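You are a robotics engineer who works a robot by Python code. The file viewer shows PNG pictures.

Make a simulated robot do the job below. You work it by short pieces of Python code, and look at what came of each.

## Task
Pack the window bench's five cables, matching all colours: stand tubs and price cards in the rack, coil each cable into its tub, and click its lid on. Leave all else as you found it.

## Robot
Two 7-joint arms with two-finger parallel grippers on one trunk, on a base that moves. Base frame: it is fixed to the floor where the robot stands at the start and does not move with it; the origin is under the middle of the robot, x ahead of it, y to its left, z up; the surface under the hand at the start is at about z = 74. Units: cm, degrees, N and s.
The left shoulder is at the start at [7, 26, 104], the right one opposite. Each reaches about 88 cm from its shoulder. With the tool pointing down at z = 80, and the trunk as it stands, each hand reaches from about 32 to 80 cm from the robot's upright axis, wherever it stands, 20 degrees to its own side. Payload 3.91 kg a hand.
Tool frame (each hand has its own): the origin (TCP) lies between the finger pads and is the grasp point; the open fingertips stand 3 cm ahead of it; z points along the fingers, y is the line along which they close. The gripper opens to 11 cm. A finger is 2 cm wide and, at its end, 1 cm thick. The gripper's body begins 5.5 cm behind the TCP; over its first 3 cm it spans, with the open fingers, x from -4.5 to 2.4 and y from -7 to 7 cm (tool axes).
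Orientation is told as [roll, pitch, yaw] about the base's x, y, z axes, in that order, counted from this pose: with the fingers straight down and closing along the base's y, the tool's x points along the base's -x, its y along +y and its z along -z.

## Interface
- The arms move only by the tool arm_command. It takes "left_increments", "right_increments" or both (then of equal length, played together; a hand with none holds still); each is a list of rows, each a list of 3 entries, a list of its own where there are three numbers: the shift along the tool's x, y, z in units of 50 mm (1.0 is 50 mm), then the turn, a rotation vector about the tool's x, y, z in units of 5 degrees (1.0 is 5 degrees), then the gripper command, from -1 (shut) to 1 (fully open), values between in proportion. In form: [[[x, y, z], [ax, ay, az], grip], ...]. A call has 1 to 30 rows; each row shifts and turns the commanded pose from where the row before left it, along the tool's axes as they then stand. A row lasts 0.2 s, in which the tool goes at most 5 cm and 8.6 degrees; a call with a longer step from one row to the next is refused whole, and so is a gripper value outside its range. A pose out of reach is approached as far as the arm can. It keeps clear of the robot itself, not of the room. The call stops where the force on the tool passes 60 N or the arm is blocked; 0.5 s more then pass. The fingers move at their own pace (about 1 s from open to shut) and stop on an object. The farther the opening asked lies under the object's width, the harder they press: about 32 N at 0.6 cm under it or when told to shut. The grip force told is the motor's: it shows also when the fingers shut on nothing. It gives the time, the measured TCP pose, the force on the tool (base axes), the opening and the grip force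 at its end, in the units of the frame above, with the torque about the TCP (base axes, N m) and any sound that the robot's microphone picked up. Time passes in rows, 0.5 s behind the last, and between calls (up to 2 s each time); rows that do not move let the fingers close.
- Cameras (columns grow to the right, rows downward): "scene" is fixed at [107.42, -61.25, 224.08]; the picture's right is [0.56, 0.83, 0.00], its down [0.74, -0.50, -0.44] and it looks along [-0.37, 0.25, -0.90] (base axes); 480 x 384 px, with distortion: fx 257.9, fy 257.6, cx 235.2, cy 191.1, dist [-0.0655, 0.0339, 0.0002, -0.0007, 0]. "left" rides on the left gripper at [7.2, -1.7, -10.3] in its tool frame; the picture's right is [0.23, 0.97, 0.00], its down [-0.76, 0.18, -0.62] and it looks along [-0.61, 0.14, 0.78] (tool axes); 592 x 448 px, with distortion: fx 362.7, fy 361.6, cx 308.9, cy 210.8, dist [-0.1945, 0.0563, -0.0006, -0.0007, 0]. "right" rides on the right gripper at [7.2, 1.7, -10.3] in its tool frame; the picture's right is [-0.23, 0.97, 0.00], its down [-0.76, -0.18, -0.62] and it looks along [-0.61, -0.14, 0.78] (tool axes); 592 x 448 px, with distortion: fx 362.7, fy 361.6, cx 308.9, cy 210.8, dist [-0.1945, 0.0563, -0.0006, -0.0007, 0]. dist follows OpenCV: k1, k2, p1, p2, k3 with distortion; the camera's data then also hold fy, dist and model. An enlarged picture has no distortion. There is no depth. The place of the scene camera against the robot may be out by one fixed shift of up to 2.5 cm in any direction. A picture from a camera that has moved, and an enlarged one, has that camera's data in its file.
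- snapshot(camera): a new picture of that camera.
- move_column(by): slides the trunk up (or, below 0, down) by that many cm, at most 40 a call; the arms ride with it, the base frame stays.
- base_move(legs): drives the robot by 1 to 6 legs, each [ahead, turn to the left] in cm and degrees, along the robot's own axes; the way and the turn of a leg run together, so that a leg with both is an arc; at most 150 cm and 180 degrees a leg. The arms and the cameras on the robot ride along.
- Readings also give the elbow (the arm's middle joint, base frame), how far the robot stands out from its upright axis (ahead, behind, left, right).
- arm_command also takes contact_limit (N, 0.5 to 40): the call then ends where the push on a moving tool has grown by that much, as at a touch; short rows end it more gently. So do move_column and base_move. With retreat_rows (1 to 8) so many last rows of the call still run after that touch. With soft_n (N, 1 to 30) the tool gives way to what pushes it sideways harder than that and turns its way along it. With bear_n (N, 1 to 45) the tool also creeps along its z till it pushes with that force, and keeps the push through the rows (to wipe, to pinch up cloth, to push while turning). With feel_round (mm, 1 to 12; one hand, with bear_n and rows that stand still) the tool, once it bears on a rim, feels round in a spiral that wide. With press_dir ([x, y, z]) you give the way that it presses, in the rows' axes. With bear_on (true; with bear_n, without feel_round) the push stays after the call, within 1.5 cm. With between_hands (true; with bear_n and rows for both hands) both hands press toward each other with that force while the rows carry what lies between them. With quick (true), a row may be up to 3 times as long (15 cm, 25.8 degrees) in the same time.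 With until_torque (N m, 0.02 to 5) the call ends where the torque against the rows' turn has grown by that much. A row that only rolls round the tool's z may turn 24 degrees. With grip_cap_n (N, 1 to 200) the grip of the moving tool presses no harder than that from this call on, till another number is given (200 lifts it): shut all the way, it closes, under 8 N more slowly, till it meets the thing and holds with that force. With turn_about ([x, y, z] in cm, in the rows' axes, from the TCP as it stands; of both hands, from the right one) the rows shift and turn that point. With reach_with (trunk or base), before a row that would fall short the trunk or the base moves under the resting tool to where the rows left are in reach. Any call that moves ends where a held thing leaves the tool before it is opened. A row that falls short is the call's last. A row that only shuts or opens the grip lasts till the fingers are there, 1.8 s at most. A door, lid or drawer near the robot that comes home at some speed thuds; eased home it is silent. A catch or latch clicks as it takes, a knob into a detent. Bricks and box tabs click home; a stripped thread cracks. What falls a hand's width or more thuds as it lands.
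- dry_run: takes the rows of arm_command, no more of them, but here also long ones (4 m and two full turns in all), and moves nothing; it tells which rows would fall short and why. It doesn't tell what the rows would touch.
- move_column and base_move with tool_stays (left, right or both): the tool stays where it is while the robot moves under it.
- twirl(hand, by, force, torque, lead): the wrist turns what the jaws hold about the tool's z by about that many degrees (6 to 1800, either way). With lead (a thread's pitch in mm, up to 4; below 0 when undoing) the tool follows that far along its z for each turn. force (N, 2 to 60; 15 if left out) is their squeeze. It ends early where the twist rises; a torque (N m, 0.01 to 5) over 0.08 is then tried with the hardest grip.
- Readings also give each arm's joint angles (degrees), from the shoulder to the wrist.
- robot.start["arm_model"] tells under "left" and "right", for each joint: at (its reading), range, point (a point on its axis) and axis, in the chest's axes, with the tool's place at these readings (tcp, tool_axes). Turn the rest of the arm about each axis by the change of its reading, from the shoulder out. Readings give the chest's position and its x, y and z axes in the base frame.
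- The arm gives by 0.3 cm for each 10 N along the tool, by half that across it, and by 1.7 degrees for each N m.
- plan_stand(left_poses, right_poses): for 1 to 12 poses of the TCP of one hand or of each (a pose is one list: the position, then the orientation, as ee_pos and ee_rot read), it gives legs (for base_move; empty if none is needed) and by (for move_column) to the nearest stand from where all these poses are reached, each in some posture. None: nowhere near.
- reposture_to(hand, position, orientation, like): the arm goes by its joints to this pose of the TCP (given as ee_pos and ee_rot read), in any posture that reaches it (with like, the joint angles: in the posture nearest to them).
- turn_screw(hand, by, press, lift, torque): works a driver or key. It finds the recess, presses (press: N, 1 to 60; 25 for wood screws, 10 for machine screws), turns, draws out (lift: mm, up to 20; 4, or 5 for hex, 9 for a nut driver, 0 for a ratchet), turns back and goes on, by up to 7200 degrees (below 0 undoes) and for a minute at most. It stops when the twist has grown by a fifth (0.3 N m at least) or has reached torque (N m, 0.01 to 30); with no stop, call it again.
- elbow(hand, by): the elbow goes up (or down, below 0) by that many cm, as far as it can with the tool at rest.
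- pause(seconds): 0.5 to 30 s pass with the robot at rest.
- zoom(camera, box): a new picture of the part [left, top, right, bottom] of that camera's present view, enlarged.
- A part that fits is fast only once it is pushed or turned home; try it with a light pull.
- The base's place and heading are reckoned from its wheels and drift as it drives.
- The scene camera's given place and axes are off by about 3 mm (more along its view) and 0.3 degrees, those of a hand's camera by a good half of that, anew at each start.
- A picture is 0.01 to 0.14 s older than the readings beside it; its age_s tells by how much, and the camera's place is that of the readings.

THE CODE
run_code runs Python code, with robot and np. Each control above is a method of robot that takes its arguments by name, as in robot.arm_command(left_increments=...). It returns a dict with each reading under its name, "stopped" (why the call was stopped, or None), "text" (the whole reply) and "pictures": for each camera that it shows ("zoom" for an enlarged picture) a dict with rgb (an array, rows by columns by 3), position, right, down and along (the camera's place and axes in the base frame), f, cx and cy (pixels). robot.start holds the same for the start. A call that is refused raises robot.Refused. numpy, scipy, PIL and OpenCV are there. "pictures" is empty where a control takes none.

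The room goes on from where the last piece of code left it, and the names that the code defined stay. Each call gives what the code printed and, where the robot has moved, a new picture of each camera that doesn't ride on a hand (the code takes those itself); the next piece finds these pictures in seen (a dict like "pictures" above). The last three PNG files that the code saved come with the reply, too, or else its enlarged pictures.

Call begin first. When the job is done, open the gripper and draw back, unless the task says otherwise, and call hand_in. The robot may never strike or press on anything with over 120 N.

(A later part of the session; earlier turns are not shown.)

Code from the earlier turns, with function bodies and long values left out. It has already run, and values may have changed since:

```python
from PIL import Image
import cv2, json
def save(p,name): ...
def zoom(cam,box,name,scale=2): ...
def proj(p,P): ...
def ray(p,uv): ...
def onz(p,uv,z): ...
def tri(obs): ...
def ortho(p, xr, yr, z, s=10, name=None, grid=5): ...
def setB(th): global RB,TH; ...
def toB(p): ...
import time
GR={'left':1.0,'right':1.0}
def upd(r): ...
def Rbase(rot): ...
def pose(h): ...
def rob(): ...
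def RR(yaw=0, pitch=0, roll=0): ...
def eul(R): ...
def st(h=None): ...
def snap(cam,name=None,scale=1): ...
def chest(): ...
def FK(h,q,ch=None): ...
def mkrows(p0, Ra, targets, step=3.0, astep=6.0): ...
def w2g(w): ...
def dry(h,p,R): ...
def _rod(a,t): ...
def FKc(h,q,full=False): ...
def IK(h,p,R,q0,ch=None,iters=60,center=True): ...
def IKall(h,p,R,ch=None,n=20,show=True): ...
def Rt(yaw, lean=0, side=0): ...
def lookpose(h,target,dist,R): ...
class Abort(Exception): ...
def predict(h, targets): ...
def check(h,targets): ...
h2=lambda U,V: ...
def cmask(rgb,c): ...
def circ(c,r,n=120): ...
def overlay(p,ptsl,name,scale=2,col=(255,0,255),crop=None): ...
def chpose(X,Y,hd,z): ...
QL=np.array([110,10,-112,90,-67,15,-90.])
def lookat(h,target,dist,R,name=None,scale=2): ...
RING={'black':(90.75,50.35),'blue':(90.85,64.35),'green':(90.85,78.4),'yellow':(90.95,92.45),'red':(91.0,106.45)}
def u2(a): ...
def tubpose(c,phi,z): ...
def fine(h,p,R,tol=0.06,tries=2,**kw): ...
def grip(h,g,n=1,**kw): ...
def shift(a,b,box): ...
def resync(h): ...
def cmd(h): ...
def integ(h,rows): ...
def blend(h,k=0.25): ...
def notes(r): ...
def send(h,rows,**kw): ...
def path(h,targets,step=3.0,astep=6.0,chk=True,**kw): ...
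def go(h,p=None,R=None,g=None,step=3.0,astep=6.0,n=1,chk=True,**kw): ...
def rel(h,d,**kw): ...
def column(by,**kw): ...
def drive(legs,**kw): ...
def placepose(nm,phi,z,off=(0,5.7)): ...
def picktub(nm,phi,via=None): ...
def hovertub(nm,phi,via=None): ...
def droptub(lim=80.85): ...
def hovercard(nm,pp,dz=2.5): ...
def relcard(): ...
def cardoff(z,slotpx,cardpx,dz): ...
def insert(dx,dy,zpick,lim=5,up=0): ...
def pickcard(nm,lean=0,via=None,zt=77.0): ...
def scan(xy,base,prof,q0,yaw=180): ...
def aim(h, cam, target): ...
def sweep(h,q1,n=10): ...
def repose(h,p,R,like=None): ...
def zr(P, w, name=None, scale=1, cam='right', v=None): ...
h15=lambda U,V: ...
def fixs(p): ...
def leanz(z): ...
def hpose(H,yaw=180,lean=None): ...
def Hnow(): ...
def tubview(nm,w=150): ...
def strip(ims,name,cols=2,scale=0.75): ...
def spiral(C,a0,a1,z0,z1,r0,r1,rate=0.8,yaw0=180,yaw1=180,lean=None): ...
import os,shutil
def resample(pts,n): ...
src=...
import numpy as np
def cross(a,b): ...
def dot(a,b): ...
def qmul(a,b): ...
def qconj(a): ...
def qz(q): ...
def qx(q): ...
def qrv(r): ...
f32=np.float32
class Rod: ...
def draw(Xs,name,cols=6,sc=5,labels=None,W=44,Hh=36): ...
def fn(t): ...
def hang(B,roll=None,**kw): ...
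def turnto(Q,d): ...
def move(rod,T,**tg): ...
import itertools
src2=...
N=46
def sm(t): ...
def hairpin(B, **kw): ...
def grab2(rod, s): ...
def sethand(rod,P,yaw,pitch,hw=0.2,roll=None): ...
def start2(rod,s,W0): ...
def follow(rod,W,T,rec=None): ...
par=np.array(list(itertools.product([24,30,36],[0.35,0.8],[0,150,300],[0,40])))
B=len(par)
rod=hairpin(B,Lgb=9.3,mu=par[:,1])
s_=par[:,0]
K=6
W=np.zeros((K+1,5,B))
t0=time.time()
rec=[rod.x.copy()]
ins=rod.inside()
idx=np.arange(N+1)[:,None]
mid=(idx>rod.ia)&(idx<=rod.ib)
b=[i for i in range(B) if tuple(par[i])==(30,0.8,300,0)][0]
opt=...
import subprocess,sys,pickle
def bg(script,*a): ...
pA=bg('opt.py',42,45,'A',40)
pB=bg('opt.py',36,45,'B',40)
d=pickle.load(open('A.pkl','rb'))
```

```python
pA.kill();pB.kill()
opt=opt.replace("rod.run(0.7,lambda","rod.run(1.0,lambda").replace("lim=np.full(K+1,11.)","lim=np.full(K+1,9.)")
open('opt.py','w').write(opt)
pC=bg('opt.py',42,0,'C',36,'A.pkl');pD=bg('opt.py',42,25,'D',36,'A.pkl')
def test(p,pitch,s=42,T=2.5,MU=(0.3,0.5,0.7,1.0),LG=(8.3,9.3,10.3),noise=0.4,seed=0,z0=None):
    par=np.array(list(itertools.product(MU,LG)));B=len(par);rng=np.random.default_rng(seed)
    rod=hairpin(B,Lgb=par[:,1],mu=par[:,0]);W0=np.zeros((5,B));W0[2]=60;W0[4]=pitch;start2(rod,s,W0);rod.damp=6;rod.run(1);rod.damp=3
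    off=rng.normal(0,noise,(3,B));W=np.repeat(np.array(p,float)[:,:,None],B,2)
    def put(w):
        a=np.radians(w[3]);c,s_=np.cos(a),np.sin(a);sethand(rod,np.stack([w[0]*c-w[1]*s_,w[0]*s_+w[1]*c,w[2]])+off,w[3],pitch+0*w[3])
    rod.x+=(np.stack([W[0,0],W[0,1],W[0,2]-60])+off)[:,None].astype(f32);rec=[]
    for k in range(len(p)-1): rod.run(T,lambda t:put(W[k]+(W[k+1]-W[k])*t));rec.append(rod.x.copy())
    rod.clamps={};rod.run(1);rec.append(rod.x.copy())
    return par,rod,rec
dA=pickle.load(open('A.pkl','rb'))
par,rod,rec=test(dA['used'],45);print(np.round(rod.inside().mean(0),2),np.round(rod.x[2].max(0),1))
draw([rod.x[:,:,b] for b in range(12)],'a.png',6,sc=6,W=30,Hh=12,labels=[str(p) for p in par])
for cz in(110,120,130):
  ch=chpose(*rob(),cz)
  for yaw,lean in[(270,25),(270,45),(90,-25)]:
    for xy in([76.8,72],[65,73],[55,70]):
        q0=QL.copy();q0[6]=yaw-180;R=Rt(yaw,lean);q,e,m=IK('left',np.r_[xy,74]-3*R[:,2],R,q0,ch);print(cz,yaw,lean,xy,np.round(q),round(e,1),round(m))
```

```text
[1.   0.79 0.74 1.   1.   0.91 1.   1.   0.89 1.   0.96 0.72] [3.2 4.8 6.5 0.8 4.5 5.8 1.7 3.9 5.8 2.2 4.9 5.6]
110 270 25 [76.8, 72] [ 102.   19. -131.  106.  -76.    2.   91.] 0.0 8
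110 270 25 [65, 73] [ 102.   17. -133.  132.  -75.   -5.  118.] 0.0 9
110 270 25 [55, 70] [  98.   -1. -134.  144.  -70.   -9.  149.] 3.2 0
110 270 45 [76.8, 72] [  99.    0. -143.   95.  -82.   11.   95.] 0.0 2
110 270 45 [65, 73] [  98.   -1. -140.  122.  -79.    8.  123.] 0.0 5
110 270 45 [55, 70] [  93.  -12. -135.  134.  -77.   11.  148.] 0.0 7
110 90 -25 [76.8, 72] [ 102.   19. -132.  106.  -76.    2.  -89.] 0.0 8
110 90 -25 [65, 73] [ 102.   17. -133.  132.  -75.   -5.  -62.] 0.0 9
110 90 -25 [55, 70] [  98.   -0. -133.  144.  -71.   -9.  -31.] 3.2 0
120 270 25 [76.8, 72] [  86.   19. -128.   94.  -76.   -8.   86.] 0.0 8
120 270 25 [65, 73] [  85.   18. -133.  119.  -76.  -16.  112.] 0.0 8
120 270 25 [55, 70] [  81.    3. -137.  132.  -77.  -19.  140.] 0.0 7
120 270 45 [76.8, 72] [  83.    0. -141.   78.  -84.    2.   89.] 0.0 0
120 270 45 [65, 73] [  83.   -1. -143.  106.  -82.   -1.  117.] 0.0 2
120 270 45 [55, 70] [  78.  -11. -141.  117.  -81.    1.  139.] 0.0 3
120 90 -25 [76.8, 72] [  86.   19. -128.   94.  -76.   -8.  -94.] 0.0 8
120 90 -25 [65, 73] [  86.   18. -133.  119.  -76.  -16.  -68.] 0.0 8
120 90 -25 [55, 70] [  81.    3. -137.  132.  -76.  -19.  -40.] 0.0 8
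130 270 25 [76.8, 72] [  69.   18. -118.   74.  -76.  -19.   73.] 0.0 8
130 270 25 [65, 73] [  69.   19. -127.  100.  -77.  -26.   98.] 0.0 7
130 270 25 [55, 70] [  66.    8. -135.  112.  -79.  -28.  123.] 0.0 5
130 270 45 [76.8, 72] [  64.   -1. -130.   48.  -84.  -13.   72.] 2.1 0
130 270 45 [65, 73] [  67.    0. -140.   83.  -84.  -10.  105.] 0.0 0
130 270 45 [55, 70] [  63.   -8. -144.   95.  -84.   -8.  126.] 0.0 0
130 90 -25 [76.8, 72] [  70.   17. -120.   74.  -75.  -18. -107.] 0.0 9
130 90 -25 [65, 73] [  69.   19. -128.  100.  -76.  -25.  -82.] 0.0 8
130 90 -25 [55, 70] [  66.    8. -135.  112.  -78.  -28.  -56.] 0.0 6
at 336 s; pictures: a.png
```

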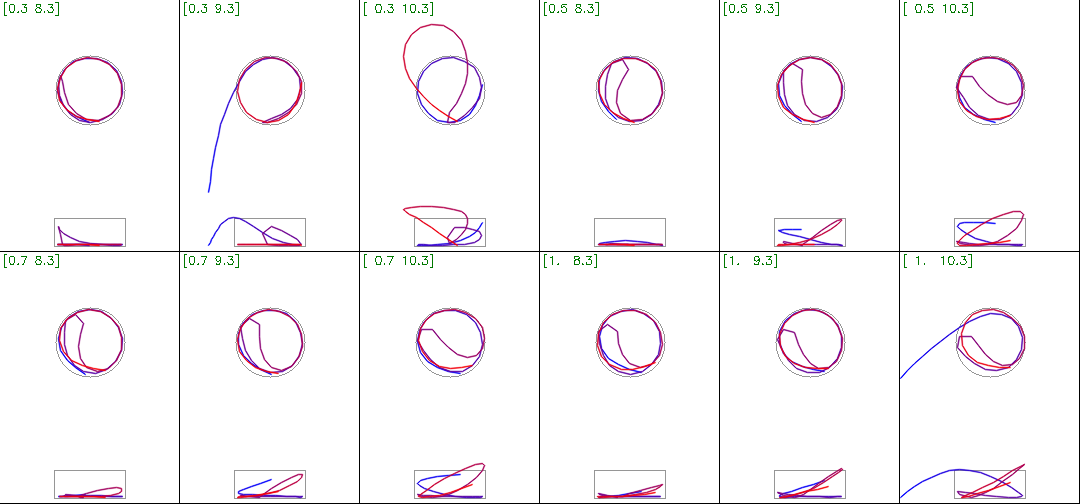

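```python
p,R=aim('right',np.array([70,24,120]),[78,82,82]);go('right',p,R)
path('left',[(*hpose([89,80,158]),-1),(*hpose([90.8,77,170]),-1),(*hpose([90.8,77,179]),-1)],step=1.2,astep=4)
path('left',[(*hpose([80,64,179]),-1)],step=0.8);upd(robot.pause(seconds=2))
path('left',[(*hpose([79,64,169]),-1),(*hpose([79,70,166]),-1),(*hpose([79,78,162]),-1)],step=0.8,astep=4);st('left')
snap('right','a.png',1.5)
ps=fixs(toB(zoom('scene',[215,225,345,345],'b.png',1.5)))
```

```text
left p [ 77.04  78.15 164.13] rpy [ -0.3  63.7 179.6] F [-0.8 -0.3 -0.1] w 1.38 gf 22.9 q [169.3, 50.4, -111.7, 120.9, -83.9, 1.1, -17.6] elb [ 47.  99. 168.]
at 365 s; pictures: scene, a.png, b.png
```

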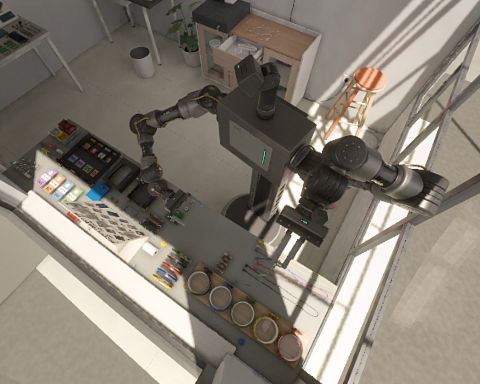

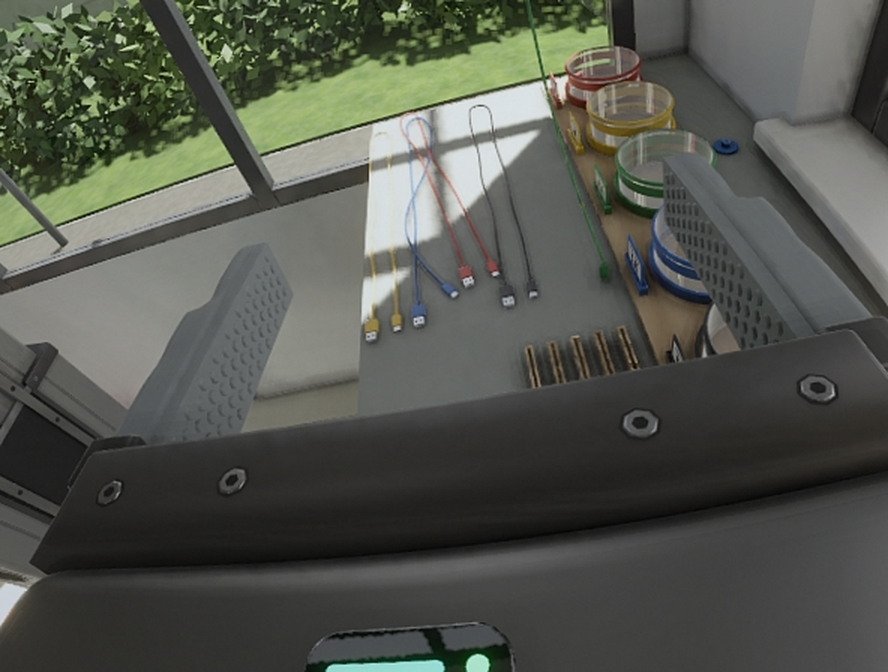

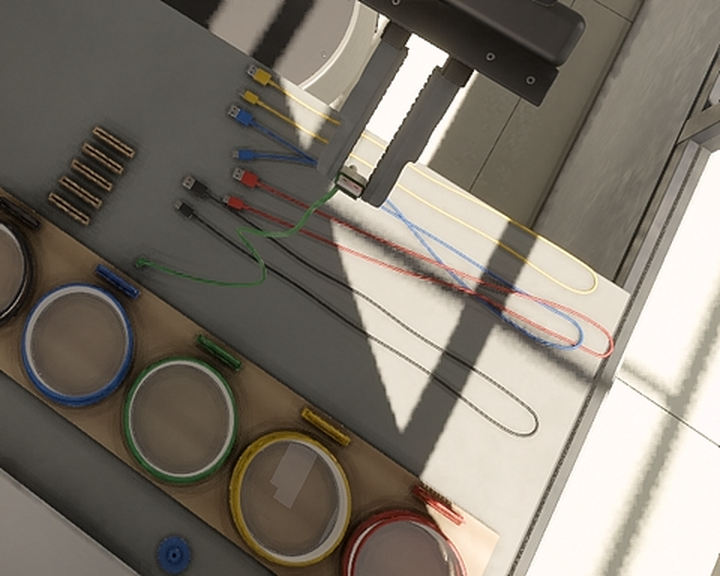

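```python
path('left',[([78,80,150],Rt(180,45),-1),([78,83,135],Rt(160,25),-1)],step=1,astep=4);st('left')
a=snap('right')['rgb']
path('left',[([78,84,125],Rt(135,10),-1),([77.5,83,115.5],Rt(110,0),-1)],step=1,astep=4);st('left')
b_=snap('right')['rgb'];strip([a,b_],'a.png',2,1.3)
ps=fixs(toB(zoom('scene',[215,225,345,345],'b.png',1.5)))
```

```text
left p [ 77.95  83.13 135.  ] rpy [1.000e-01 2.510e+01 1.603e+02] F [-0.  -0.1  0.2] w 1.38 gf 23.1 q [146.9, 66.9, -125.5, 123.7, -74.9, 10.1, -46.1] elb [ 52. 105. 156.]
left p [ 77.47  82.79 115.38] rpy [-1.000e-01  1.000e-01  1.103e+02] F [-0.4 -0.4  0. ] w 1.38 gf 23.2 q [116.0, 55.3, -130.5, 111.5, -67.4, 6.7, -99.0] elb [ 62.  99. 151.]
at 377 s; pictures: scene, a.png, b.png
```

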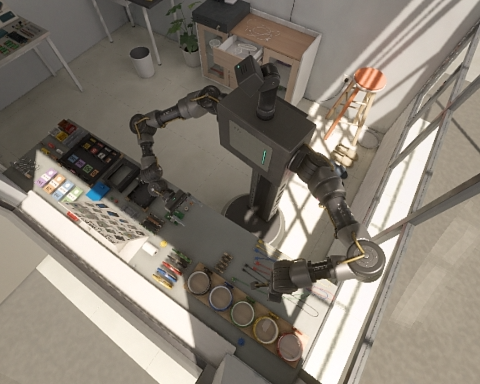

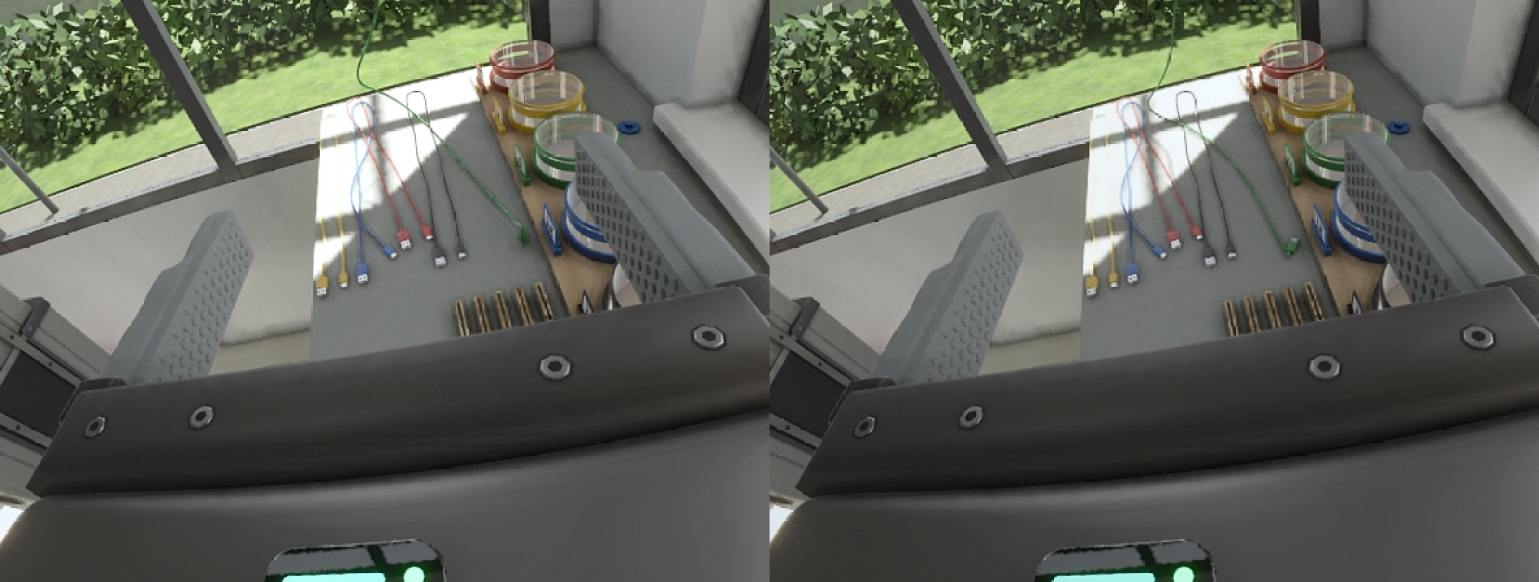

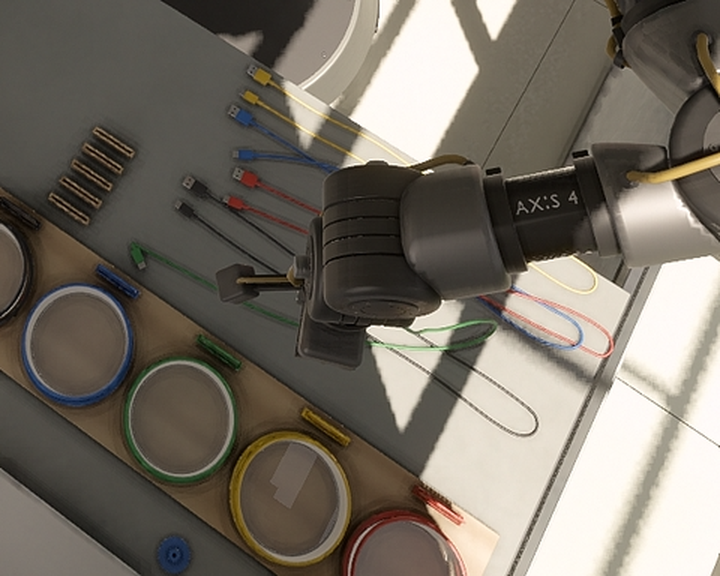

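```python
go('left',[77,79,113],RR(95),step=1)
column(-22,tool_stays='right')
path('left',[([76,69,84],RR(90),-1),([75.3,63.6,78.2],RR(90),-1)],step=1)
go('left',[75.3,63.6,77.0],RR(90),step=0.3,contact_limit=3)
grip('left',w2g(2.3));rel('left',[0,0,8],step=2);st()
v=lookat('left',[74,76,74],36,Rt(150,12))
ortho(v,(56,86),(56,104),73.8,s=24,name='a.png',grid=2)
zr([70,88,74],260,'b.png',2)
print(open('C.log').read()[-300:],open('D.log').read()[-300:])
```

```text
left p [75.16 63.54 85.03] rpy [-0.1  0.2 90.2] F [ 0.3  0.3 -1. ] w 2.28 gf 0.2 q [97.3, 29.8, -120.5, 112.2, -62.5, -4.0, -91.6] elb [ 73.  84. 122.]
right p [ 68.6   32.76 110.97] rpy [ -1.1  79.2 -93.9] F [-0.   0.2  0.5] w 11.02 gf 0.2 q [78.3, 53.5, -80.3, 120.7, -19.1, 26.9, -102.1] elb [ 49. -10. 115.]
robot [25.75 48.24 -8.5 ] chest z 119.83 t 390.7
.31 1.74] 5.94
1 [2.67 0.26 1.09] [2.67 0.26 1.09] 5.87
2 [2.84 0.53 0.75] [2.84 0.53 0.75] 4.7
3 [2.88 0.07 1.63] [2.34 0.08 2.09] 4.46
4 [3.89 0.08 0.78] [3.89 0.08 0.78] 4.67
5 [3.05 0.25 1.47] [2.64 0.09 0.52] 4.82
6 [3.02 0.   0.83] [2.06 1.18 1.28] 4.11
7 [2.91 1.32 1.65] [2.6  0.08 1.56] 3.4
 23 0.89] 5.55
1 [2.67 0.05 0.33] [2.67 0.05 0.33] 5.15
2 [2.56 0.13 0.52] [2.56 0.13 0.52] 4.05
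3 [2.52 0.07 1.36] [2.69 0.03 0.06] 4.07
4 [2.56 0.11 1.32] [2.61 0.01 0.46] 3.81
5 [2.59 0.08 0.57] [0.07 0.02 2.01] 4.0
6 [2.96 0.03 0.29] [2.01 0.08 0.48] 3.43
7 [2.86 0.03 0.27] [2.56 0.03 0.46] 3.14
at 393 s; pictures: scene, a.png, b.png
```

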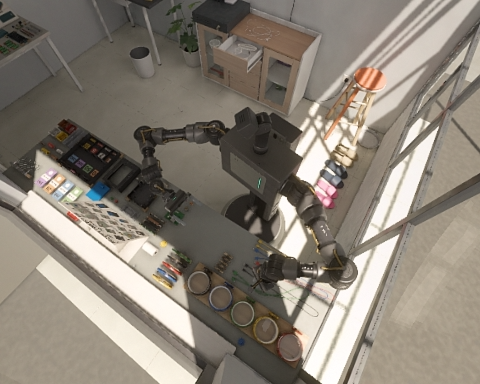

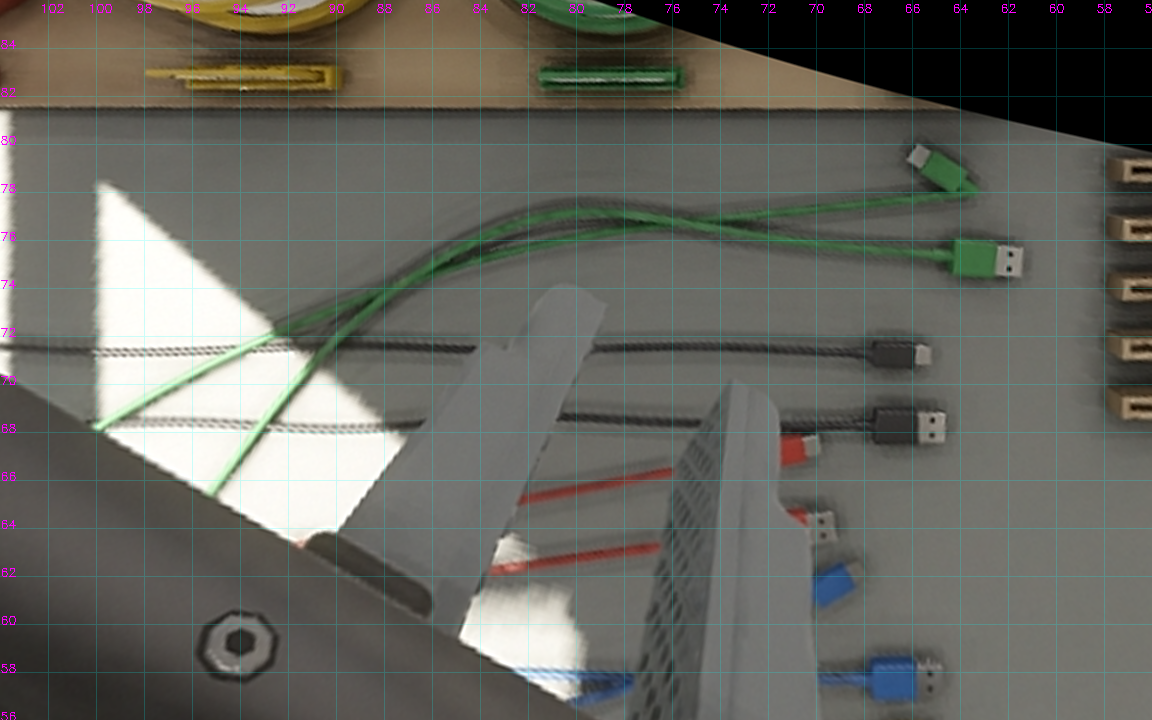

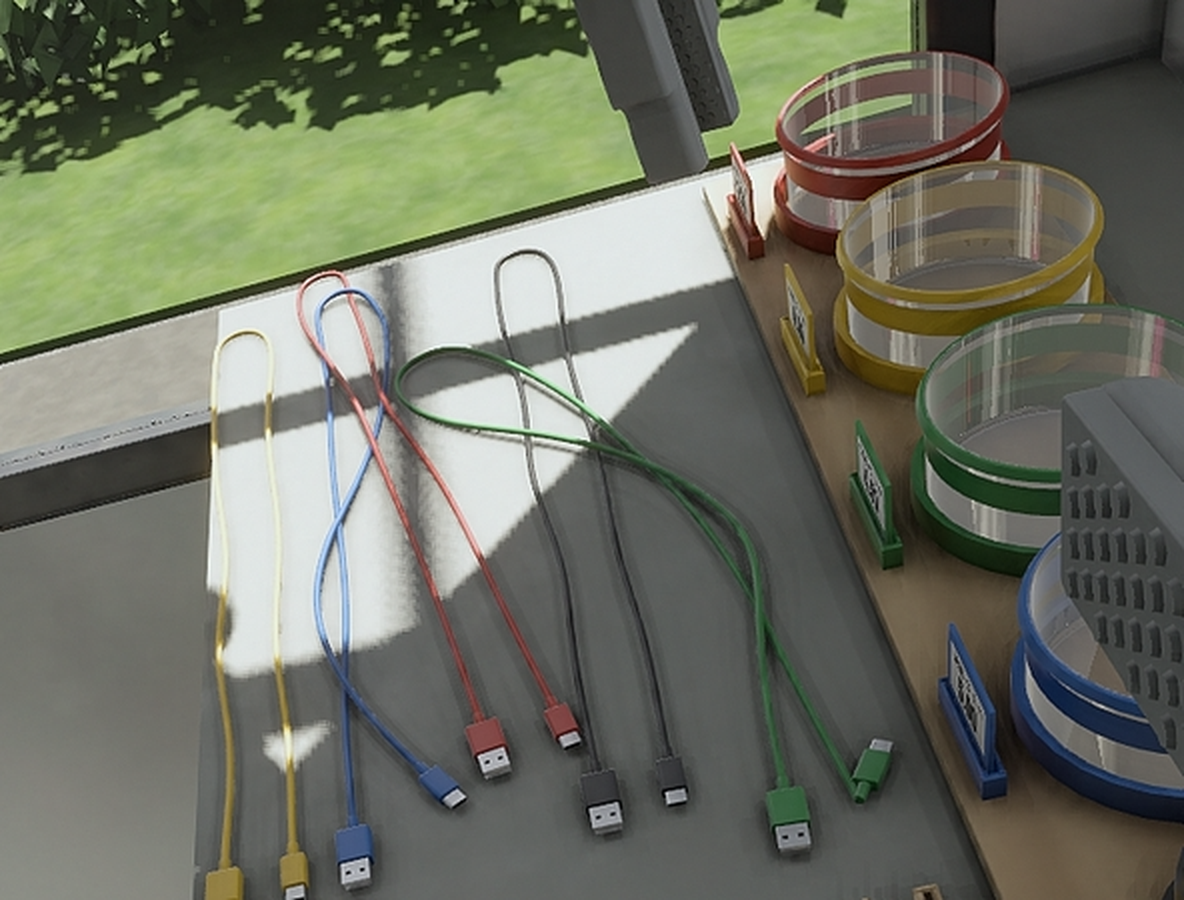

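```python
CORN=np.array([-1.0,0,3.1])
def cpose(P,R): return np.array(P,float)-R@CORN,R
R=Rt(270,35);g=w2g(3.4)
path('left',[([76,68,92],Rt(200,10),g),(*cpose([76.6,67.1,82],R),g),(*cpose([76.6,67.1,76.5],R),g,4)],astep=8);st('left')
v=snap('left','a.png',2)
zr([76.6,67,75],130,'b.png',1.5);
```

```text
left p [76.6  66.24 79.52] rpy [ -0.1  35.1 -90.1] F [-0.3  0.2 -0.8] w 3.41 gf 0.0 q [93.2, 0.4, -141.6, 90.4, -73.5, 7.2, 95.1] elb [ 74.  66. 119.]
at 398 s; pictures: scene, a.png, b.png
```

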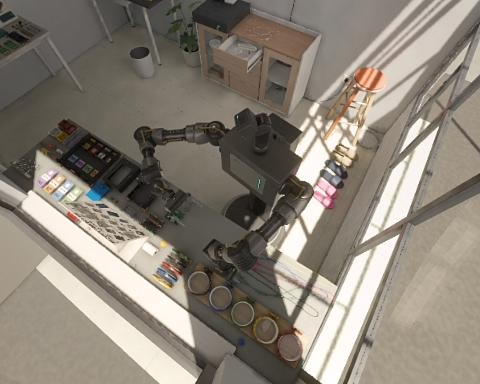

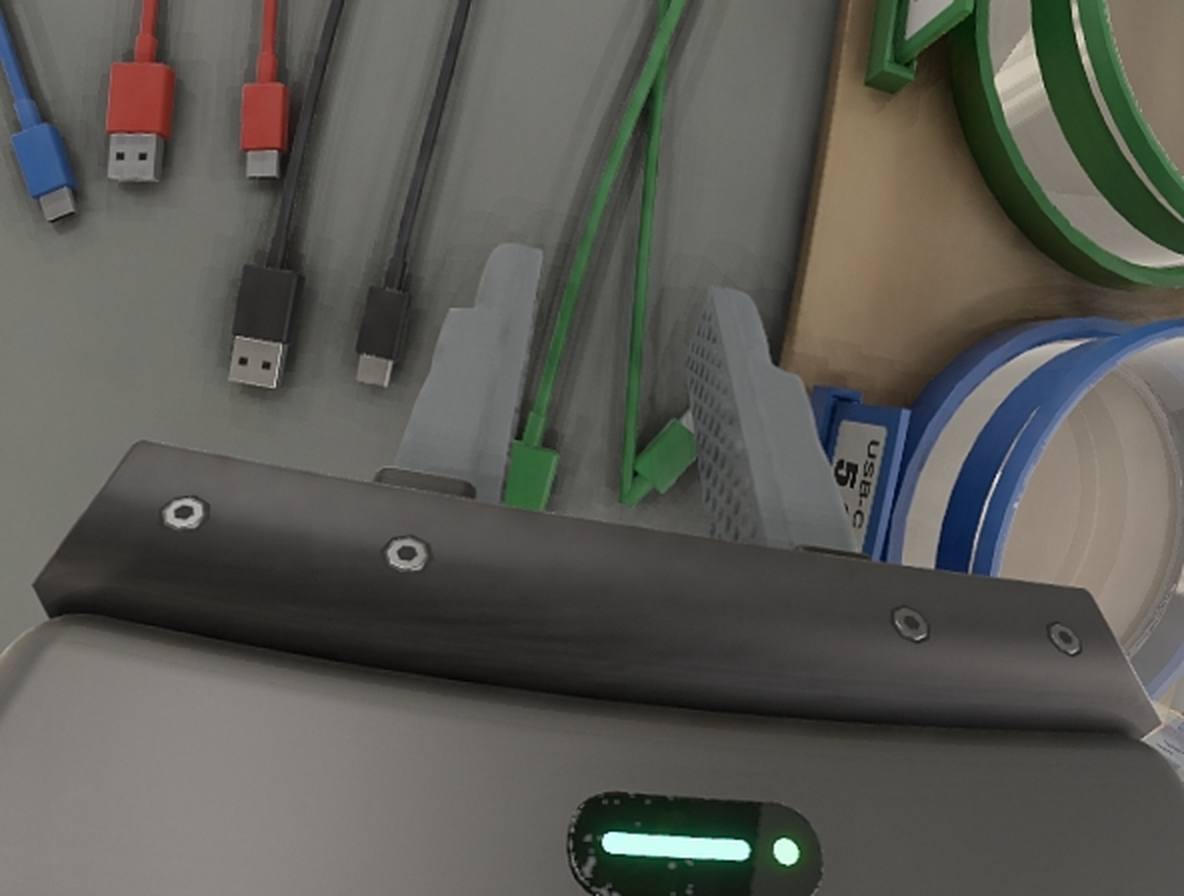

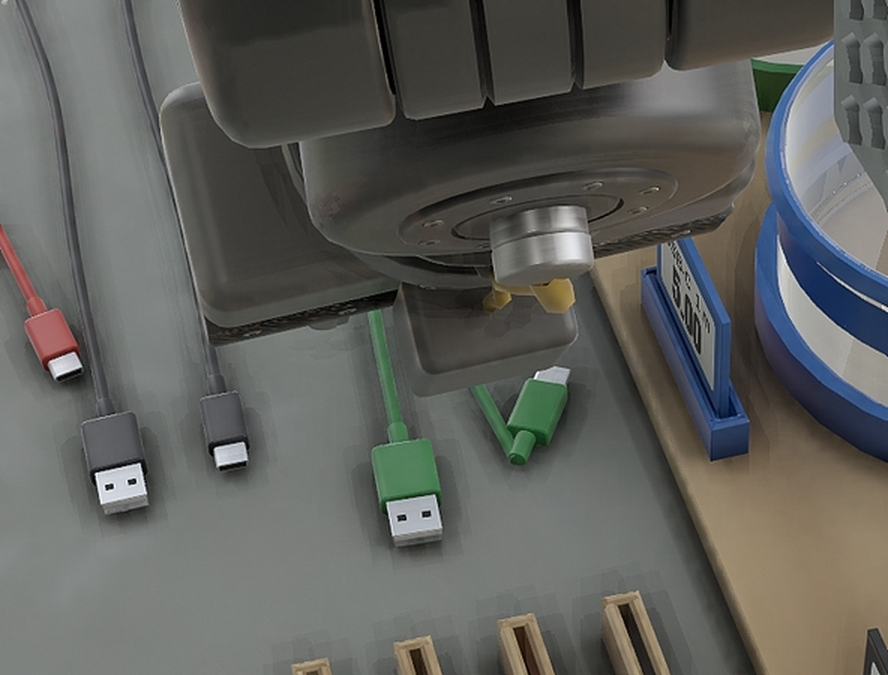

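```python
go('left',*cpose([76.6,67.2,74.6],R),step=1)
go('left',*cpose([76.6,67.2,73.0],R),step=0.2,contact_limit=3);st('left');print(pose('left')[0]+R@CORN)
grip('left',w2g(1.6),n=1);grip('left',-1,grip_cap_n=32);st('left')
zoom('left',[220,100,420,260],'a.png',1.5)
rel('left',[0,0.5,4],step=1);st('left')
zoom('left',[220,100,420,260],'b.png',1.5);
```

```text
>> stopped in row 6 (left hand): the force on the tool changed by as much as was asked; the commanded pose now lies on the row's line, as far along as the tool got
  STOPPED stopped in row 6 (left hand): the force on the tool changed by as much as was asked; the commanded pose now lies on the row's line, as far along as the tool got
left p [76.7  66.28 77.02] rpy [ -0.1  35.1 -90.1] F [ 0.4 -1.3  0.4] w 3.41 gf 0.1 q [89.9, -0.2, -142.6, 86.6, -72.5, 5.9, 93.8] elb [ 74.  65. 117.]
[76.6987989  67.23644804 73.90705223]
left p [76.71 66.28 77.02] rpy [  0.   35.2 -90.1] F [-0.1  0.3  0.4] w 0.52 gf 3.8 q [89.9, -0.2, -142.6, 86.6, -72.6, 5.9, 93.8] elb [ 74.  65. 117.]
left p [76.65 66.72 80.86] rpy [  0.   35.1 -90.2] F [-0.2  0.3 -0.1] w 0.52 gf 3.8 q [94.8, 2.0, -140.2, 92.7, -74.8, 6.9, 95.0] elb [ 74.  67. 121.]
at 409 s; pictures: scene, a.png, b.png
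```

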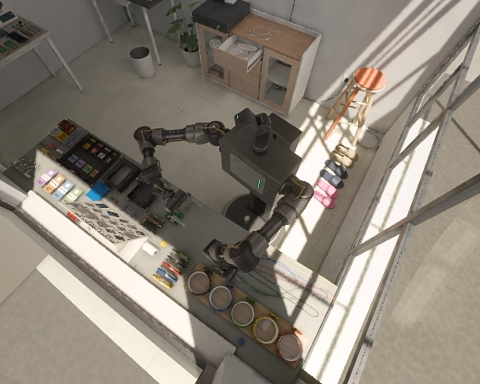

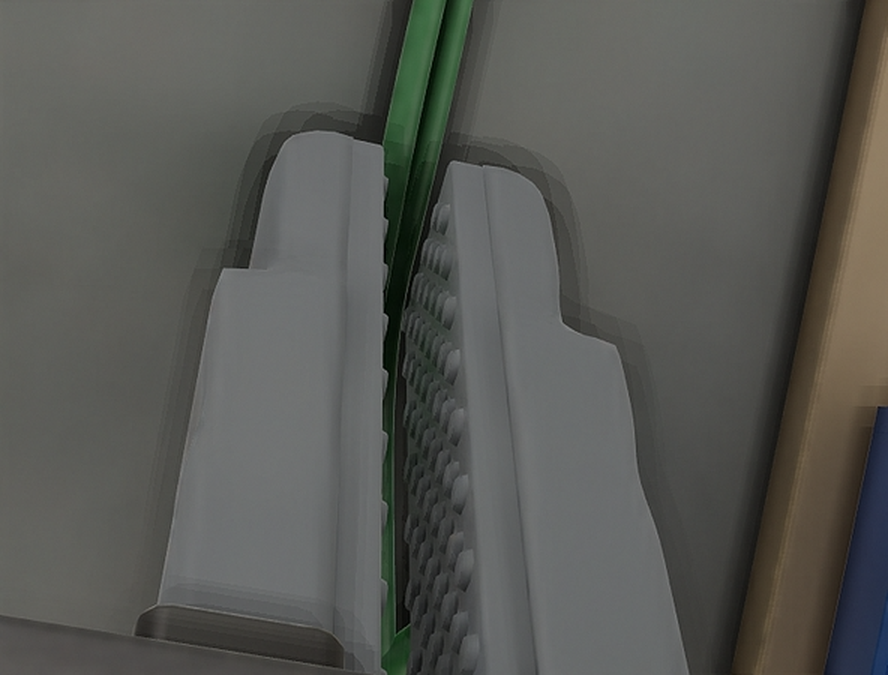

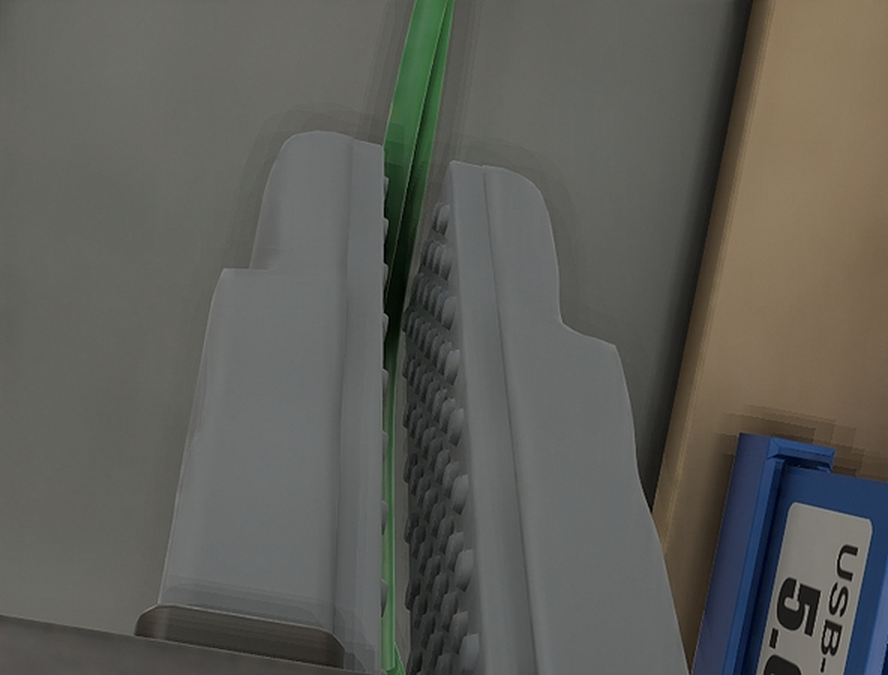

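```python
grip('left',-1,n=3);st('left')
path('left',[(*cpose([77,72,88],Rt(270,20)),-1),(*cpose([78,76,98],Rt(270,0)),-1)],step=1.5,astep=4);st('left')
vr=snap('right','a.png',1.5)
zr(cmd('left')[0]+[0,0,-3],130,'b.png',1.5);
```

```text
left p [76.66 66.72 80.83] rpy [  0.   35.2 -90.2] F [-0.1 -0.1  0.3] w 0.52 gf 3.7 q [94.8, 1.9, -140.3, 92.6, -74.8, 6.9, 95.0] elb [ 74.  67. 121.]
left p [ 77.96  77.24 100.99] rpy [ -0.1  -0.2 -90. ] F [-0.3  0.9 -0.5] w 0.52 gf 3.5 q [124.7, 47.1, -128.6, 114.1, -69.8, 16.2, 70.3] elb [ 64.  95. 134.]
at 413 s; pictures: scene, a.png, b.png
```

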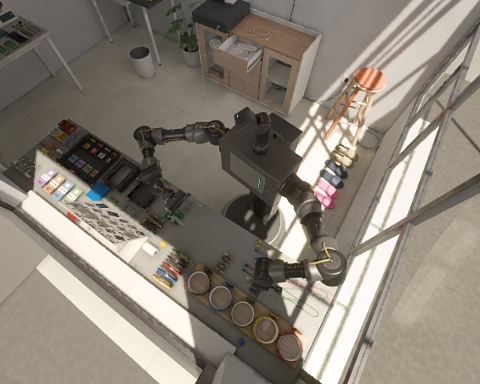

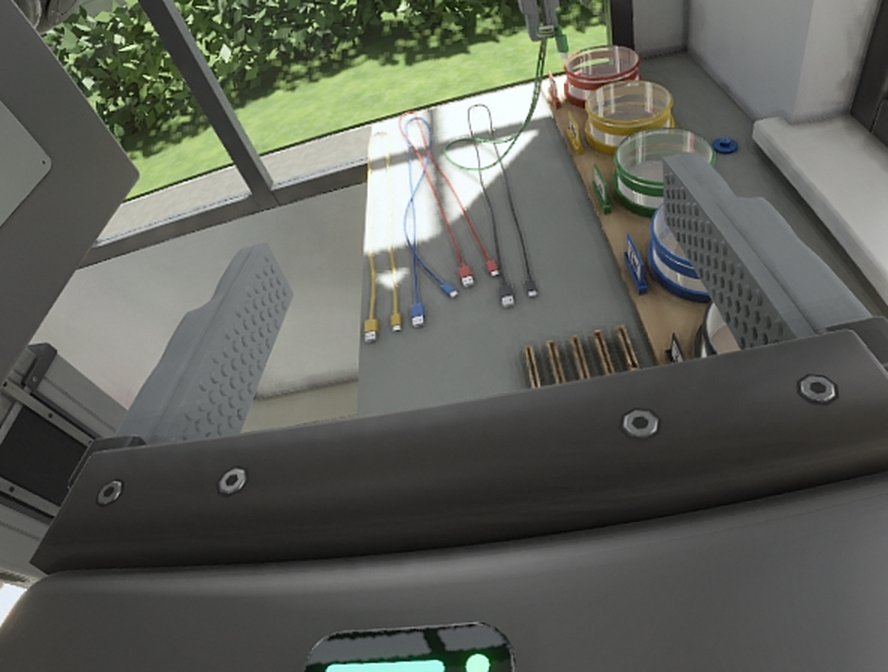

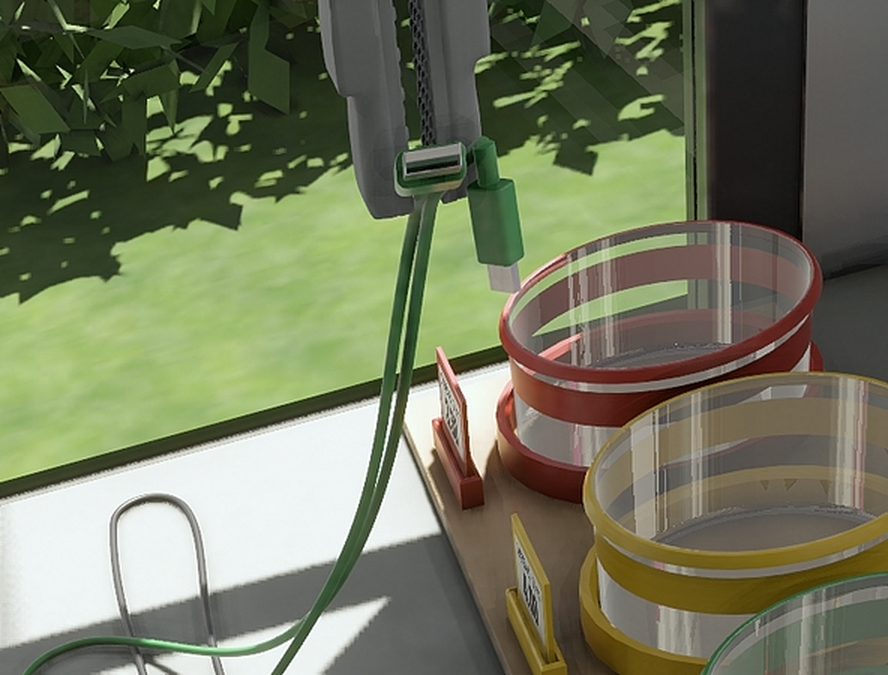

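```python
time.sleep(330)
print(open('C.log').read()[-400:],open('D.log').read()[-400:])
for t in 'CD':
    d=pickle.load(open(t+'.pkl','rb'));print(np.round(d['used'],1))
draw([r[:,:,b] for b in range(3) for r in d['rec']],'a.png',7,sc=4.5,W=36,Hh=40)
```

```text
[2.41 0.1  0.85] 2.81
27 [2.46 0.11 0.94] [2.37 0.18 0.69] 2.47
28 [3.52 0.04 0.93] [2.28 0.11 0.89] 2.44
29 [2.5  0.37 0.75] [2.41 0.18 0.27] 2.35
30 [2.37 0.13 0.84] [2.42 0.43 0.06] 2.66
31 [2.7  0.16 1.07] [2.3  0.01 0.54] 2.5
32 [2.29 0.23 0.87] [2.23 0.03 0.75] 2.26
33 [3.48 0.65 0.05] [2.33 0.31 0.07] 2.75
34 [4.88 0.5  0.05] [2.41 0.37 0.02] 2.53
35 [3.58 0.32 0.05] [2.25 0.06 0.14] 2.88
 ] [0.71 0.04 0.35] 1.69
27 [0.8  0.02 0.92] [0.69 0.14 0.54] 1.78
28 [0.7  0.86 0.27] [0.98 0.04 0.31] 1.91
29 [0.77 1.   0.2 ] [0.79 0.07 0.49] 2.0
30 [2.11 0.87 0.86] [1.   0.08 0.59] 1.81
31 [0.79 0.97 0.87] [0.76 0.04 0.35] 1.78
32 [2.02 0.21 0.9 ] [0.47 0.07 0.29] 1.56
33 [0.77 0.15 0.44] [0.8  0.05 0.14] 1.59
34 [0.76 0.1  0.57] [0.19 0.04 0.37] 1.56
35 [0.38 0.08 0.48] [0.21 0.01 0.23] 1.5

[[ 4.700e+00  2.100e+00  4.210e+01  0.000e+00]
 [ 1.400e+00  3.900e+00  3.280e+01  6.000e+00]
 [ 5.300e+00 -4.900e+00  1.980e+01  2.200e+00]
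 [ 2.400e+00 -4.500e+00  1.230e+01  9.760e+01]
 [ 1.000e-01 -3.600e+00  1.990e+01  2.567e+02]
 [ 4.000e+00 -8.000e+00  7.000e+00  2.787e+02]
 [ 2.400e+00 -2.500e+00  2.500e+00  2.976e+02]]
[[  4.    3.3  43.5   0. ]
 [  0.7   7.4  33.7   2.9]
 [  4.7  -2.2  23.8   1.7]
 [ -0.3  -7.7  17.5 188.2]
 [ -0.3  -2.5  19.5 270. ]
 [  0.8  -5.1   6.6 297.1]
 [  0.4  -2.9   2.7 297.4]]
at 413 s; pictures: a.png
```

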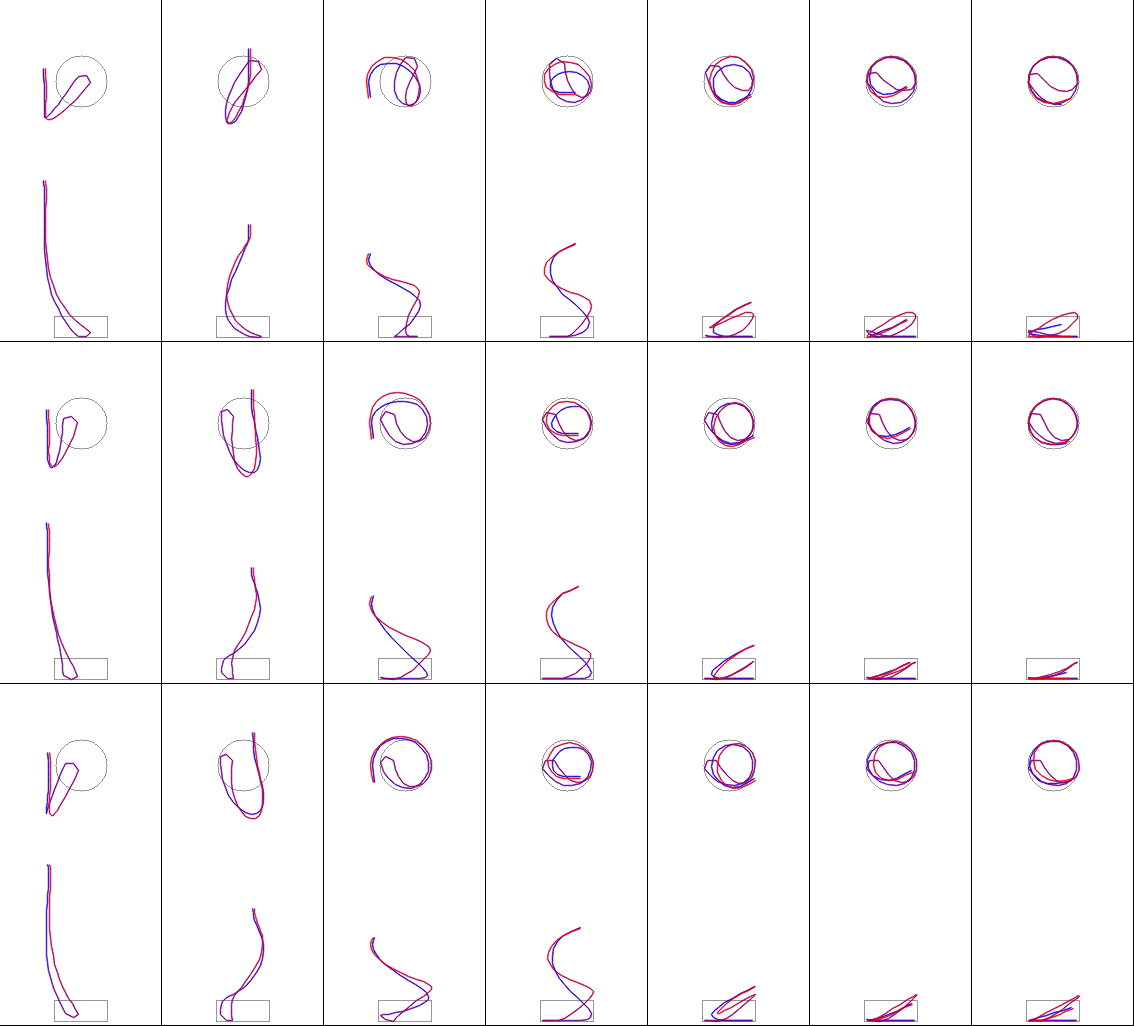

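```python
PD=np.array([[4,3.3,43.5,0],[0.7,7.4,33.7,3],[4.7,-2.2,23.8,3],[-0.3,-7.7,17.5,188],[-0.3,-2.5,19.5,270],[0.8,-5.1,6.6,297],[0.4,-2.9,2.7,297]],float)
ZF=74.5
WC=dict(nm='green',yaw0=85,sg=1,tilt=np.eye(3),cur=None)
GP=np.array([-1.0,0,2.9])
def wpose(w):
    yaw=WC['yaw0']+WC['sg']*w[3];a=u2(yaw);n=u2(yaw+90)*WC['sg']
    P=np.r_[np.array(RING[WC['nm']])+w[0]*a+w[1]*n,ZF+w[2]];R=WC['tilt']@RR(yaw)
    return P-R@GP,R
def wgo(w,rate=1.0,arate=7):
    w=np.array(w,float);w0=WC['cur'];ts=np.linspace(0,1,41);P=[wpose(w0+(w-w0)*t)[0] for t in ts]
    n=int(max(np.linalg.norm(np.diff(P,axis=0),axis=1).sum()/rate,abs(w[3]-w0[3])/arate))+1
    T=[(*wpose(w0+(w-w0)*t),GR['left']) for t in np.linspace(0,1,n+1)[1:]]
    check('left',T[::max(1,len(T)//8)]+T[-1:]);r=path('left',T,step=4.5,astep=8.5,chk=False);WC['cur']=w
    if r['stopped']: raise Abort('stopped')
def wview(h=8,w=230):
    c=np.r_[RING[WC['nm']],ZF+h];a=zr(c,w)['rgb'];b=snap('left')['rgb'][:300,100:]
    return np.hstack([a,cv2.resize(b,(int(b.shape[1]*a.shape[0]/300),a.shape[0]))])
column(14,tool_stays='right')
p,R=aim('right',np.array([74,38,116]),[91,78,86]);go('right',p,R)
w=PD[0]+[0,0,6,0];p,R=wpose(w);print(p)
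path('left',[([80,78,123],RR(220),-1),([85,80,p[2]],RR(150),-1),(p,R,-1)],step=1.5,astep=7);WC['cur']=w;st('left')
upd(robot.pause(seconds=2))
Image.fromarray(wview()).save('a.png');snap('right','b.png',1.5);
```

```text
[ 87.82402472  81.67619805 126.9       ]
left p [ 87.81  81.84 126.99] rpy [-0.2  0.2 85.2] F [-0.8 -0.4  0.6] w 0.52 gf 3.6 q [136.1, 33.7, -145.3, 82.0, -70.1, 39.9, -139.5] elb [ 63.  89. 156.]
at 428 s; pictures: scene, a.png, b.png
```

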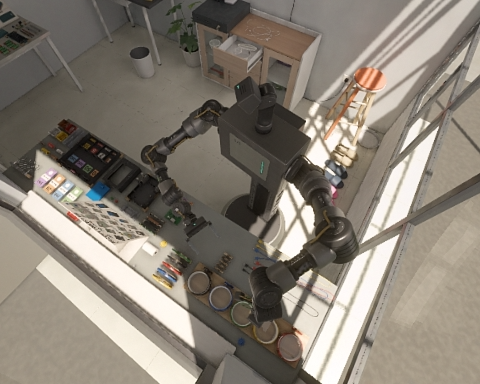

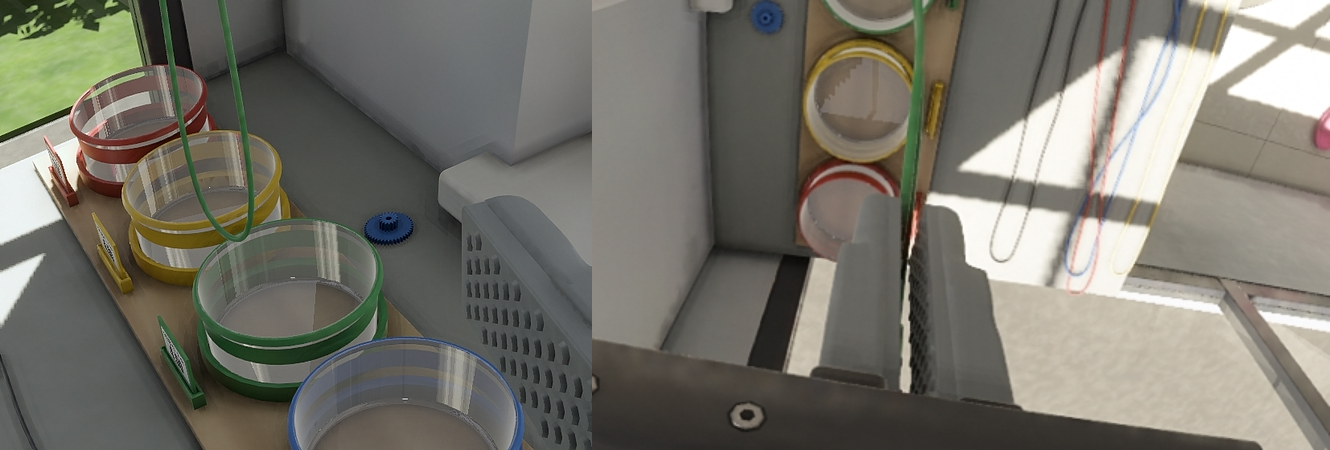

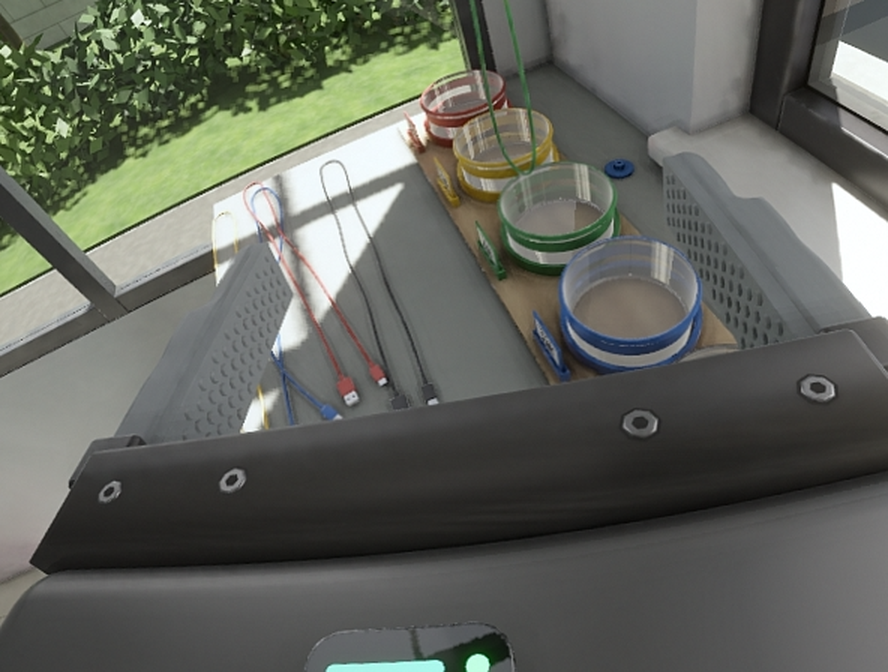

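```python
def wview(h=8,w=200):
    c=np.r_[RING[WC['nm']],ZF+h];a=zr(c,w)['rgb'];return a
ims=[]
wgo([4,1.5,48,0]);wgo([4,1.5,41,0]);ims.append(wview())
wgo([0.7,7.4,32,3]);ims.append(wview())
wgo([4.7,-2.2,22.5,3]);ims.append(wview())
column(-10,tool_stays='both')
wgo([2.2,-5,20,95]);ims.append(wview())
wgo([-0.3,-7.7,17,188]);ims.append(wview())
wgo([-0.3,-2.5,18.5,270]);ims.append(wview())
strip(ims,'a.png',3,0.9);st('left');snap('left','b.png',1.5);
```

```text
left p [89.27 75.96 95.85] rpy [-0.   0.1 -5. ] F [ 0.1 -0.1  0.5] w 0.24 gf 31.4 q [99.7, 37.6, -116.1, 79.1, -71.6, 11.3, 135.1] elb [ 71.  89. 129.]
at 453 s; pictures: scene, a.png, b.png
```

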